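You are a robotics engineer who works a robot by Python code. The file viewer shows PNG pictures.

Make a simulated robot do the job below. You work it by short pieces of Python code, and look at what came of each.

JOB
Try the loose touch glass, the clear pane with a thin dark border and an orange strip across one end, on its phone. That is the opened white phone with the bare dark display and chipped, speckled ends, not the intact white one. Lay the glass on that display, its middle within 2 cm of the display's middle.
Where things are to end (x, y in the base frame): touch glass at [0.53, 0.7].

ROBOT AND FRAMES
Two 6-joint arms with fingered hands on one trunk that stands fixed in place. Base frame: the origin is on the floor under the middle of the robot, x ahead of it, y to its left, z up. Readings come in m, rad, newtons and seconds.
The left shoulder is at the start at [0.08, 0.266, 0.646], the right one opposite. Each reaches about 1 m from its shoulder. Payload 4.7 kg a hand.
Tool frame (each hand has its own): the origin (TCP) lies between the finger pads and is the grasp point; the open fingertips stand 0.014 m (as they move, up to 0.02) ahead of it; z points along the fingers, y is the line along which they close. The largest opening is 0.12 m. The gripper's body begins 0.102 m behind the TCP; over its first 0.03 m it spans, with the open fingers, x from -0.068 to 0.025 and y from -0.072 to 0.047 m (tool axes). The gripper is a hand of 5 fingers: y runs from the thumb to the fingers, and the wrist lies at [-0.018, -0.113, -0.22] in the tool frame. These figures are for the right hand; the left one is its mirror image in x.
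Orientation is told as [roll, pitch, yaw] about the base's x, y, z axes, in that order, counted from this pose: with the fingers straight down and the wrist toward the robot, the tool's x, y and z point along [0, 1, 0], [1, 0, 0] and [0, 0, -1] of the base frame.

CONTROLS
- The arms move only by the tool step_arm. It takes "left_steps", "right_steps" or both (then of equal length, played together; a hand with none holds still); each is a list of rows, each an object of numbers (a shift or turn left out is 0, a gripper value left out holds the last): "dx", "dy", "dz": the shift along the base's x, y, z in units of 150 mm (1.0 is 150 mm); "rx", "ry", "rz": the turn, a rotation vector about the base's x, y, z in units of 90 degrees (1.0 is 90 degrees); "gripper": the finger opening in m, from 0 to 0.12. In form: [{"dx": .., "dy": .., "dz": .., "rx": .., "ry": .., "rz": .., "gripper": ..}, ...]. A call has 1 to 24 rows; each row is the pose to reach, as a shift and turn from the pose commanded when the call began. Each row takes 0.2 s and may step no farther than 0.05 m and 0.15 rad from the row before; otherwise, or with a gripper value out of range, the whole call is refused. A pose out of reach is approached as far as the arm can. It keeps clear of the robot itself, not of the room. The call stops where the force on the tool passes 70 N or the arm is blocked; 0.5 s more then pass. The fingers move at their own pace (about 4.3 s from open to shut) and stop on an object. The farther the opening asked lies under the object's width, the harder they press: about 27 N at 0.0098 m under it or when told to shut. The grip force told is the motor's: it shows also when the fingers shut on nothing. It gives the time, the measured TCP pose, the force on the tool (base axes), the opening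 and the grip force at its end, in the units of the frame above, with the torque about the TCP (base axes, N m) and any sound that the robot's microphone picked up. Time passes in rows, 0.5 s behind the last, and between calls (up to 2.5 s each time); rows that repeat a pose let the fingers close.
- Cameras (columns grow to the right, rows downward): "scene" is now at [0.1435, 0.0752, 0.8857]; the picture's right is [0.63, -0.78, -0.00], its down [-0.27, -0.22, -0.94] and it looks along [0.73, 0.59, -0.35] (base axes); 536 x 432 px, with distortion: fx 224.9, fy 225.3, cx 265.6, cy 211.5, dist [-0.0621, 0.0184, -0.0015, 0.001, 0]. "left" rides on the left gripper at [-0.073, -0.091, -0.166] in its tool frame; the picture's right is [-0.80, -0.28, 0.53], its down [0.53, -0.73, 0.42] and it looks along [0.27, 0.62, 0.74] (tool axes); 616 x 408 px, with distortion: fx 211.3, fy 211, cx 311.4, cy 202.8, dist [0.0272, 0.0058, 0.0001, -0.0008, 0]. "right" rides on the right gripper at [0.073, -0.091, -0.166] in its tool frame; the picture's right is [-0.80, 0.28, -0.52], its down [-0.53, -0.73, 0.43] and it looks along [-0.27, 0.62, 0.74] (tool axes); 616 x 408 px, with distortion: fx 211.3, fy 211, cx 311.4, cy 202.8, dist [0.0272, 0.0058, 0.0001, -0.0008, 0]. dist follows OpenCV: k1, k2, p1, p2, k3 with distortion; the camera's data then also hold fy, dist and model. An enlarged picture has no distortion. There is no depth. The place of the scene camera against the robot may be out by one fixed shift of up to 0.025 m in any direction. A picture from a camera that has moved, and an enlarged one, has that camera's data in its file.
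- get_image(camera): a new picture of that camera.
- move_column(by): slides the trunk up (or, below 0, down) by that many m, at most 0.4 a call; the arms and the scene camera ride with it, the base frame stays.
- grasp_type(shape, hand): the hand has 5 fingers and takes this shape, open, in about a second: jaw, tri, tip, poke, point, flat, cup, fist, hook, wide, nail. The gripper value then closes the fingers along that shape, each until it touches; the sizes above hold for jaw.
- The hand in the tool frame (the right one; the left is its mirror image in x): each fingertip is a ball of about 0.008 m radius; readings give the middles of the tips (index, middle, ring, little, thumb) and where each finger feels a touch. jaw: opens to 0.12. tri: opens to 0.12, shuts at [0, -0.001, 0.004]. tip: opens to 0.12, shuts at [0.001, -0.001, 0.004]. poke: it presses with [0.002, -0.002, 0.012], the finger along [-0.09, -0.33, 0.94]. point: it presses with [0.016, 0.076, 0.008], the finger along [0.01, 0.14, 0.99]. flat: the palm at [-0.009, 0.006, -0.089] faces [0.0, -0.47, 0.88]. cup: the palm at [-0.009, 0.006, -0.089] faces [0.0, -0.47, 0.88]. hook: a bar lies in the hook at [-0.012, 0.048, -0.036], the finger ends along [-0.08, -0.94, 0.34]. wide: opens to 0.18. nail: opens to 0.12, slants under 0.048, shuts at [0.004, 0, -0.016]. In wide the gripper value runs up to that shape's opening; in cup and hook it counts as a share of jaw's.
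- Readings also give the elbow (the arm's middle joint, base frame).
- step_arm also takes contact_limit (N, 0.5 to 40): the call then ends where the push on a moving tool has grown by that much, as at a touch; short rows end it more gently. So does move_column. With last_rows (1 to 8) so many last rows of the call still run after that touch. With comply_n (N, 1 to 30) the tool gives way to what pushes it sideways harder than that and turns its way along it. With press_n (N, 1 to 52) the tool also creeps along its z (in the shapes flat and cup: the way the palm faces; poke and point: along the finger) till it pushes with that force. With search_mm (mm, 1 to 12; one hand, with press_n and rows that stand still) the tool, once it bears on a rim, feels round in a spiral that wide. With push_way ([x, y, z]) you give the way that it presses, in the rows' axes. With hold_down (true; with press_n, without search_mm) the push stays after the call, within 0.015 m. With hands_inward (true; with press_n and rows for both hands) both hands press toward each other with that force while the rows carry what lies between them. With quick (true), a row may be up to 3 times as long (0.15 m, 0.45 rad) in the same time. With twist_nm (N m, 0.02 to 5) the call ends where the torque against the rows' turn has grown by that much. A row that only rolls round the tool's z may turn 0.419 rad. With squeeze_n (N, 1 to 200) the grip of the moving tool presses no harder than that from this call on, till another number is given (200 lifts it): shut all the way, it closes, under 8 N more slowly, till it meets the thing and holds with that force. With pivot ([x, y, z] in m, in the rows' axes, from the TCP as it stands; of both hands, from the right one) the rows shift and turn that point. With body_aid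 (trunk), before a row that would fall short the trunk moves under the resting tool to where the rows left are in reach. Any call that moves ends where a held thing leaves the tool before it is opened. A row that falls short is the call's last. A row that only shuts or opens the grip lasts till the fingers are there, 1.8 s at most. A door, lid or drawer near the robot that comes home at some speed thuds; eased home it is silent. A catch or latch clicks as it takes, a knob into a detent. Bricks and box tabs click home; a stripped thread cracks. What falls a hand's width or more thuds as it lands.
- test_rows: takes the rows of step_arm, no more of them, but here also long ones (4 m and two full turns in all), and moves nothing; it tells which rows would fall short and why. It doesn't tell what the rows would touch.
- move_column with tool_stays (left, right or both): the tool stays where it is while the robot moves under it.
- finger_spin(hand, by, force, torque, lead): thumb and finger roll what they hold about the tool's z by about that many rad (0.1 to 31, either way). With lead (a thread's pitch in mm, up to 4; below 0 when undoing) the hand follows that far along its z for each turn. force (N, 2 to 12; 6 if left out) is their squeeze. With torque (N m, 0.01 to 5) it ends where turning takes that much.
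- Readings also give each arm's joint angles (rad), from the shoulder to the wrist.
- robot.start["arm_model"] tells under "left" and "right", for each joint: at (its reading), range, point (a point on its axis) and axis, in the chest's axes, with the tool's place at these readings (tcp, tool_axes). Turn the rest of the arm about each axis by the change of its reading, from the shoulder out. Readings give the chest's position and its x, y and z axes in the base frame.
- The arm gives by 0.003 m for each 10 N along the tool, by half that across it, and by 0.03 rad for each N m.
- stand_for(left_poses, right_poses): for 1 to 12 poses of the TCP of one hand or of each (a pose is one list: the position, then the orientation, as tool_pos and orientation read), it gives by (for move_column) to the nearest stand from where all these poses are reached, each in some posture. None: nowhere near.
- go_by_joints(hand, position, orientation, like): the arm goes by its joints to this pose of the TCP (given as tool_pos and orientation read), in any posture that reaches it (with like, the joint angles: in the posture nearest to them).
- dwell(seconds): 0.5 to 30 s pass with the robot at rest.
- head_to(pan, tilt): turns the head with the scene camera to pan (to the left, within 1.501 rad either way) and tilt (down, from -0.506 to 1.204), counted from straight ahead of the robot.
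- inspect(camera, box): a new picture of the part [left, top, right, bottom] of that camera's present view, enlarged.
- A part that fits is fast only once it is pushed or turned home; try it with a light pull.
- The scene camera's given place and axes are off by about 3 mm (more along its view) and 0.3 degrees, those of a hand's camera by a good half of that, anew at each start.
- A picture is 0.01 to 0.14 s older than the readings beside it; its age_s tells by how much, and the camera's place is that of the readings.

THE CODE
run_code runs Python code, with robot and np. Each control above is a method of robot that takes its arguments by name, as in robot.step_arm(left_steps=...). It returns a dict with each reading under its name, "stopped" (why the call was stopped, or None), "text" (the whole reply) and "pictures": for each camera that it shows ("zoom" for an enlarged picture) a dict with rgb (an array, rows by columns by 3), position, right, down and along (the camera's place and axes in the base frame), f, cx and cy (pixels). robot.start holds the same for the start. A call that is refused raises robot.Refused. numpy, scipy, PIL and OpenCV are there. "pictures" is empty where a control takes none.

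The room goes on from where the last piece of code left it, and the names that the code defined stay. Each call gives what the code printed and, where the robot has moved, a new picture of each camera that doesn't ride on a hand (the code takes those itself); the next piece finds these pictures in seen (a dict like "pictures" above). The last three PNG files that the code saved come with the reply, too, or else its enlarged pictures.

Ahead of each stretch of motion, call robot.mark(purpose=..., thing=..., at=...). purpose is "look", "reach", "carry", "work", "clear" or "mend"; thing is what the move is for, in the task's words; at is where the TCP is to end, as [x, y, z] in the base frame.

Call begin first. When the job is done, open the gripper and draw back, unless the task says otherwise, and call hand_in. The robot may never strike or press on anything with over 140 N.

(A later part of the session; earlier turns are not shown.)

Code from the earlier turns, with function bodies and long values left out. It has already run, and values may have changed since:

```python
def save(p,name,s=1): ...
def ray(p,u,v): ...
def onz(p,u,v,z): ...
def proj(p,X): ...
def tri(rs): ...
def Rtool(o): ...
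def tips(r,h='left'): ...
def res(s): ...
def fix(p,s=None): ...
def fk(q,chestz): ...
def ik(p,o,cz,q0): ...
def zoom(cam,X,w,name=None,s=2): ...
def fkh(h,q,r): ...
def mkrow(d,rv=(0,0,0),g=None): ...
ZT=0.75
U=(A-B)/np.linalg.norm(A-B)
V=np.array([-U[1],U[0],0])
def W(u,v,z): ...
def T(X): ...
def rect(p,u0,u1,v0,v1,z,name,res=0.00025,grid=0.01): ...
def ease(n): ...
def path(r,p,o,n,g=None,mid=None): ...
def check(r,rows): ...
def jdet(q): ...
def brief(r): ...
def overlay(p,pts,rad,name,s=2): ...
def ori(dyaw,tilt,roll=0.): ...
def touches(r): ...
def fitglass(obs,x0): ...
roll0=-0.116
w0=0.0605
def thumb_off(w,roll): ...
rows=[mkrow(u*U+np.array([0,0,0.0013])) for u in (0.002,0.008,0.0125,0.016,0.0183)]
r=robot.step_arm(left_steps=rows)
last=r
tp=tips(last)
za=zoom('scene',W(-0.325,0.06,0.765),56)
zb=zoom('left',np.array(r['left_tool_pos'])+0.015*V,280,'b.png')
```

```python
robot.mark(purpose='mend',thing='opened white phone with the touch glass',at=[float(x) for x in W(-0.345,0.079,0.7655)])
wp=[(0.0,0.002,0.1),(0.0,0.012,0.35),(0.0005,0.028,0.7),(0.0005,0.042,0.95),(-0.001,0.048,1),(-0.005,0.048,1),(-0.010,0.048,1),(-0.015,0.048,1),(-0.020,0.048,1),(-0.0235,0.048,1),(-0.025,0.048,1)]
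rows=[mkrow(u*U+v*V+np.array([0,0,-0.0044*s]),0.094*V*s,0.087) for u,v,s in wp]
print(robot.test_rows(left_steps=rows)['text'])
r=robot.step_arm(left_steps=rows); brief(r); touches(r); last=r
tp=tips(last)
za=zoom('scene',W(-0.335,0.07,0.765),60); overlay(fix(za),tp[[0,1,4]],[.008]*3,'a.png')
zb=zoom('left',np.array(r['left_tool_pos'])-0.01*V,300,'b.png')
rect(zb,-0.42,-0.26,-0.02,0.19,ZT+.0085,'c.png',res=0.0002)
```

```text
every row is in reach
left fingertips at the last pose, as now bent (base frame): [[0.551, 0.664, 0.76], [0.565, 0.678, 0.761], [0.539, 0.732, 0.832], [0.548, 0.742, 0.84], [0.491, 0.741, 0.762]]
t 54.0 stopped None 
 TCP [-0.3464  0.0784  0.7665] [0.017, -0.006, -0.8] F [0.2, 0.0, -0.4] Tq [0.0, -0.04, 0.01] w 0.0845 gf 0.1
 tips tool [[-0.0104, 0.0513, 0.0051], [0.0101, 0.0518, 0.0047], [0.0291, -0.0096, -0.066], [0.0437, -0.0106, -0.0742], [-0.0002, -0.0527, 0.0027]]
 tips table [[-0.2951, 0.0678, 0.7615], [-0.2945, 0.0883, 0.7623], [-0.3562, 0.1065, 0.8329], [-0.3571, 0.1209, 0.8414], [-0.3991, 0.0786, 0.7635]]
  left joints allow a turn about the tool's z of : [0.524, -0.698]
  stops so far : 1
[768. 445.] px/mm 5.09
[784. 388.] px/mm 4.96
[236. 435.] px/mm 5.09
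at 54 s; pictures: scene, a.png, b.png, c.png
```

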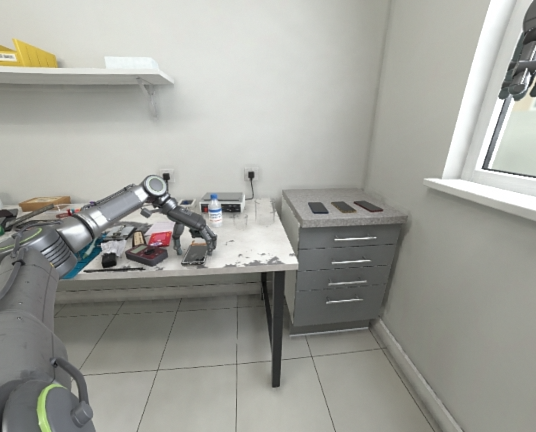

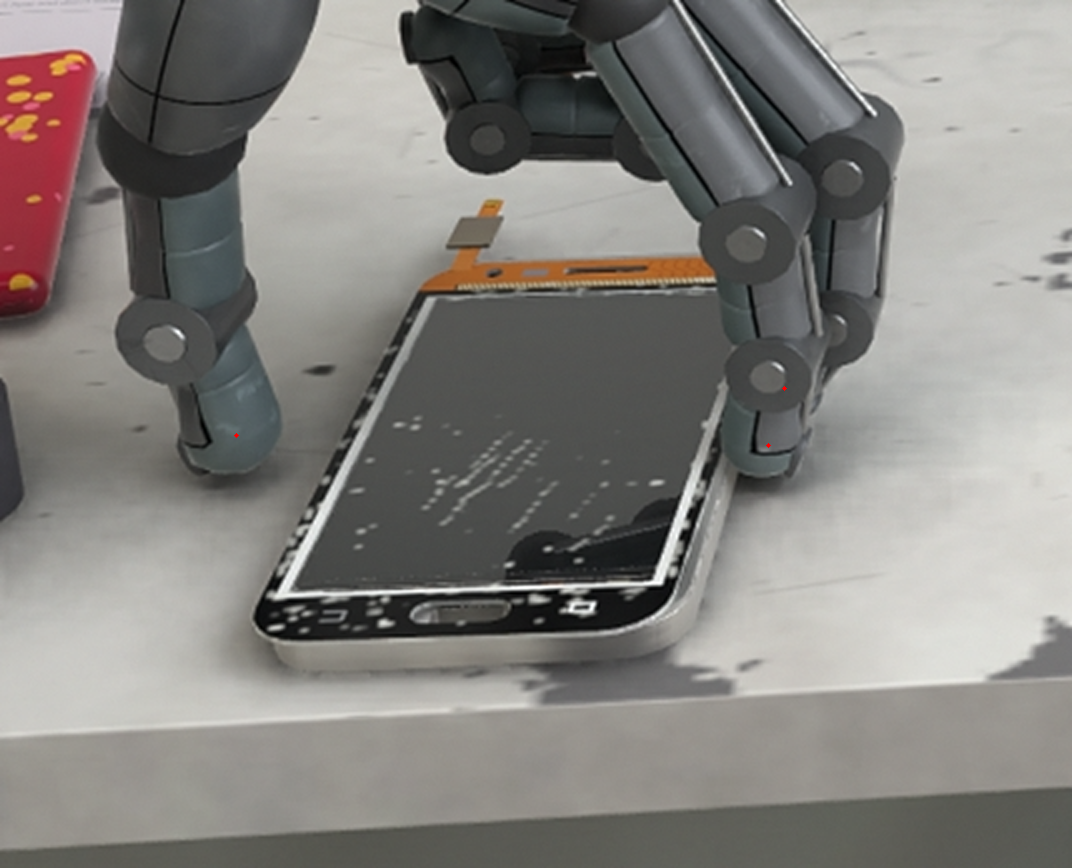

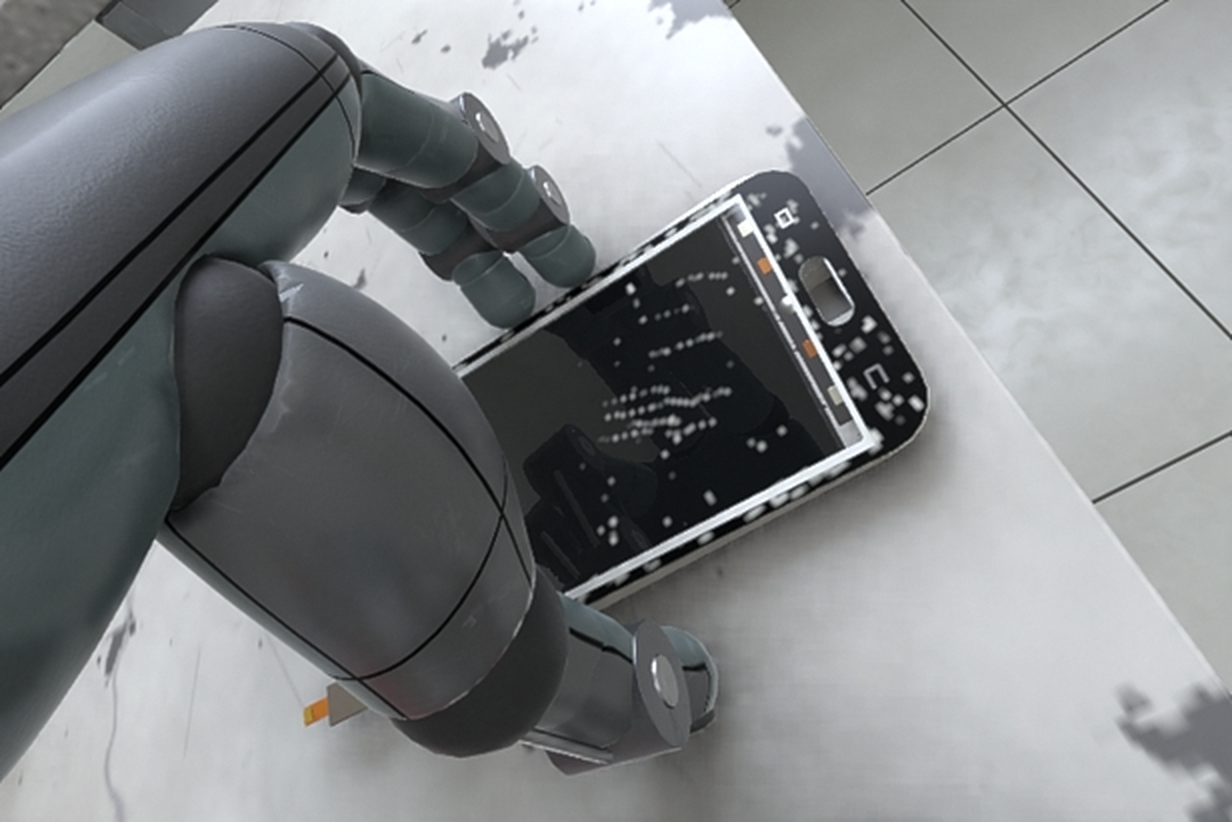

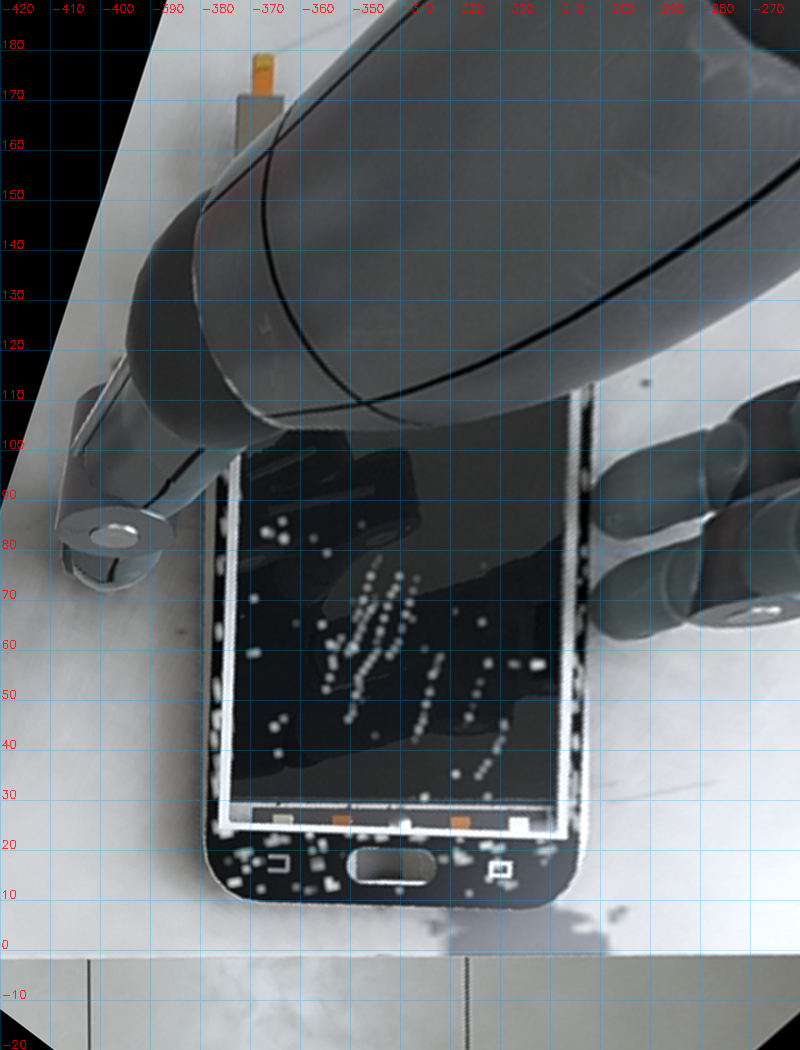

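```python
wp=[(0.004,0,0.001),(0.007,0,0.010),(0.011,0,0.028),(0.026,0,0.050),(0.052,-0.004,0.070),(0.084,-0.015,0.087),(0.116,-0.033,0.101),(0.143,-0.055,0.111),(0.162,-0.074,0.117),(0.170,-0.083,0.120)]
rows=[mkrow(u*U+v*V+np.array([0,0,z]),(0,0,0),0.12) for u,v,z in wp]
check(last,rows)
t=robot.test_rows(left_steps=rows)
if t['text'].startswith('every row'):
    robot.mark(purpose='clear',thing='touch glass',at=[float(x) for x in np.array(last['left_tool_pos'])+0.17*U-0.083*V+[0,0,0.12]])
    r=robot.step_arm(left_steps=rows); brief(r); last=r
    za=zoom('scene',[0.53,0.70,0.755],60,'a.png')
    rect(fix(za),-0.45,-0.23,-0.02,0.19,ZT+.0095,'b.png')
    zz=robot.inspect(camera='scene',box=[0,160,310,300])['pictures']['zoom'];save(zz,'c.png',2)
```

```text
[-0.342  0.078  0.768] [ 0.29  1.47  0.    1.24  1.94 -1.45 -1.02] 0.0 elbow [-0.59 -0.2   0.92] wrist [-0.46  0.09  0.99]
[-0.339  0.078  0.776] [ 0.31  1.47  0.    1.24  1.94 -1.46 -1.01] 0.0 elbow [-0.59 -0.2   0.92] wrist [-0.45  0.09  1.  ]
[-0.335  0.078  0.794] [ 0.35  1.48  0.    1.24  1.93 -1.49 -0.98] 0.0 elbow [-0.58 -0.19  0.93] wrist [-0.45  0.09  1.01]
[-0.32   0.078  0.816] [ 0.43  1.47  0.    1.24  1.9  -1.54 -0.93] 0.0 elbow [-0.57 -0.18  0.93] wrist [-0.44  0.09  1.04]
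[-0.294  0.074  0.836] [ 0.51  1.43  0.    1.27  1.84 -1.59 -0.85] 0.0 elbow [-0.55 -0.17  0.93] wrist [-0.41  0.09  1.06]
[-0.262  0.063  0.853] [ 0.59  1.4   0.    1.32  1.79 -1.62 -0.76] 0.0 elbow [-0.54 -0.16  0.92] wrist [-0.38  0.08  1.07]
[-0.23   0.045  0.867] [ 0.64  1.36  0.    1.4   1.75 -1.63 -0.65] 0.0 elbow [-0.52 -0.16  0.92] wrist [-0.35  0.06  1.09]
[-0.203  0.023  0.878] [ 0.67  1.34  0.    1.49  1.73 -1.64 -0.54] 0.0 elbow [-0.51 -0.15  0.91] wrist [-0.32  0.04  1.1 ]
[-0.184  0.004  0.884] [ 0.69  1.32  0.    1.56  1.72 -1.64 -0.46] 0.0 elbow [-0.5  -0.15  0.91] wrist [-0.3   0.02  1.1 ]
[-0.176 -0.005  0.886] [ 0.7   1.31  0.    1.59  1.71 -1.64 -0.43] 0.0 elbow [-0.5  -0.15  0.91] wrist [-0.29  0.01  1.11]
every row is in reach
left fingertips at the last pose, as now bent (base frame): [[0.614, 0.482, 0.88], [0.628, 0.496, 0.881], [0.599, 0.553, 0.952], [0.608, 0.563, 0.96], [0.549, 0.564, 0.882]]
t 56.5 stopped None 
 TCP [-0.1754 -0.0066  0.8861] [0.018, -0.002, -0.802] F [-0.5, -0.8, 0.1] Tq [0.01, 0.0, 0.01] w 0.1144 gf 0.0
 tips tool [[-0.0102, 0.0632, 0.0049], [0.0095, 0.0693, 0.0053], [0.0291, -0.0096, -0.066], [0.0437, -0.0106, -0.0742], [0.0, -0.0688, 0.0014]]
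 tips table [[-0.1123, -0.0173, 0.8811], [-0.106, 0.0023, 0.8811], [-0.1849, 0.0214, 0.9526], [-0.1858, 0.0358, 0.9611], [-0.2442, -0.006, 0.8846]]
  left joints allow a turn about the tool's z of : [0.524, -1.222]
  stops so far : 1
at 57 s; pictures: scene, a.png, b.png, c.png
```

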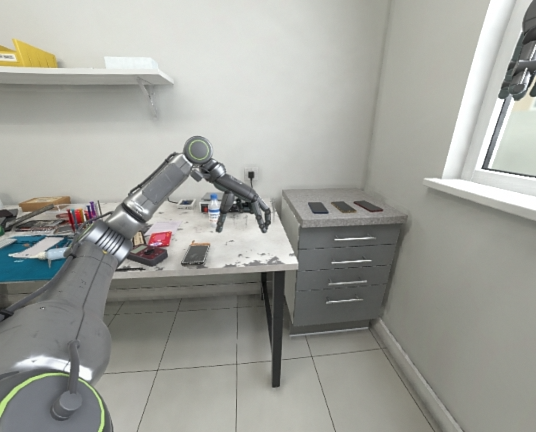

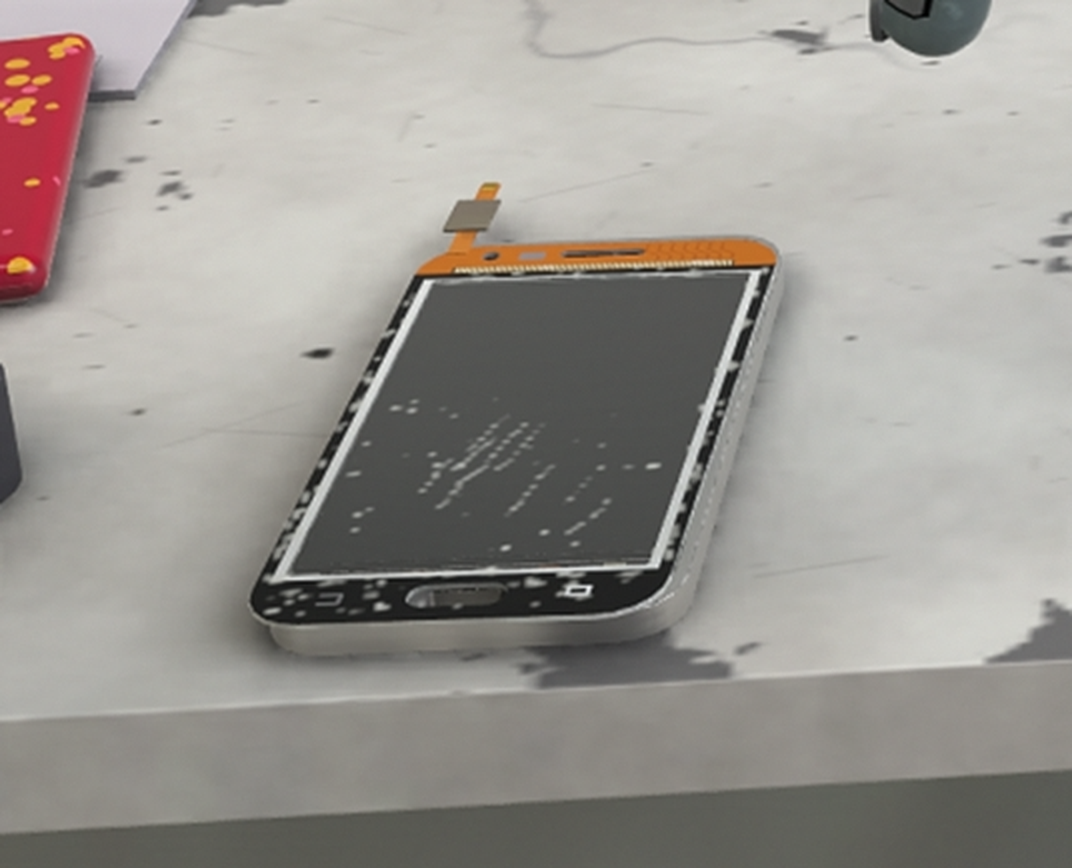

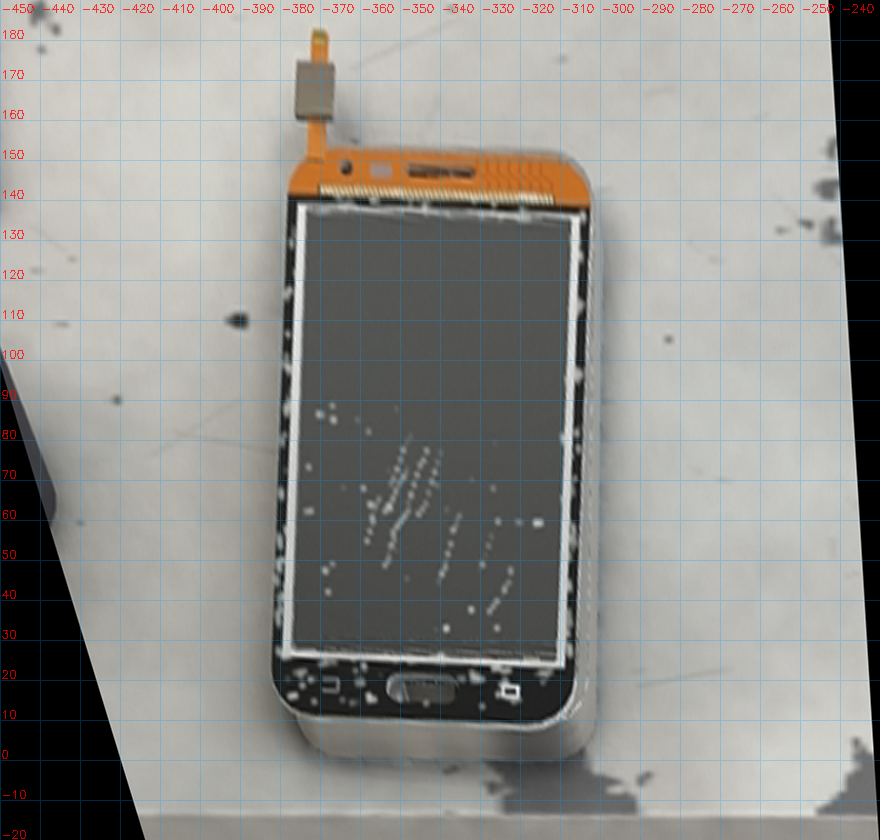

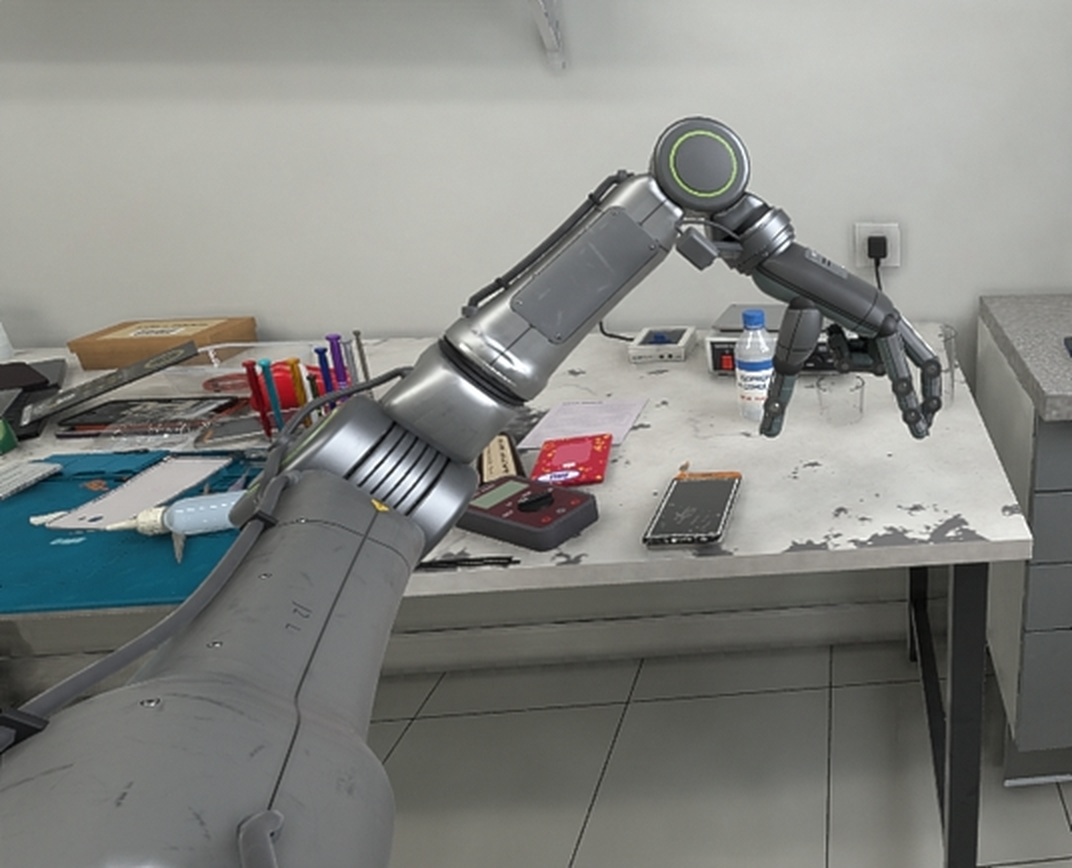

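Request:
hand_in()

```text
Handed in.
```

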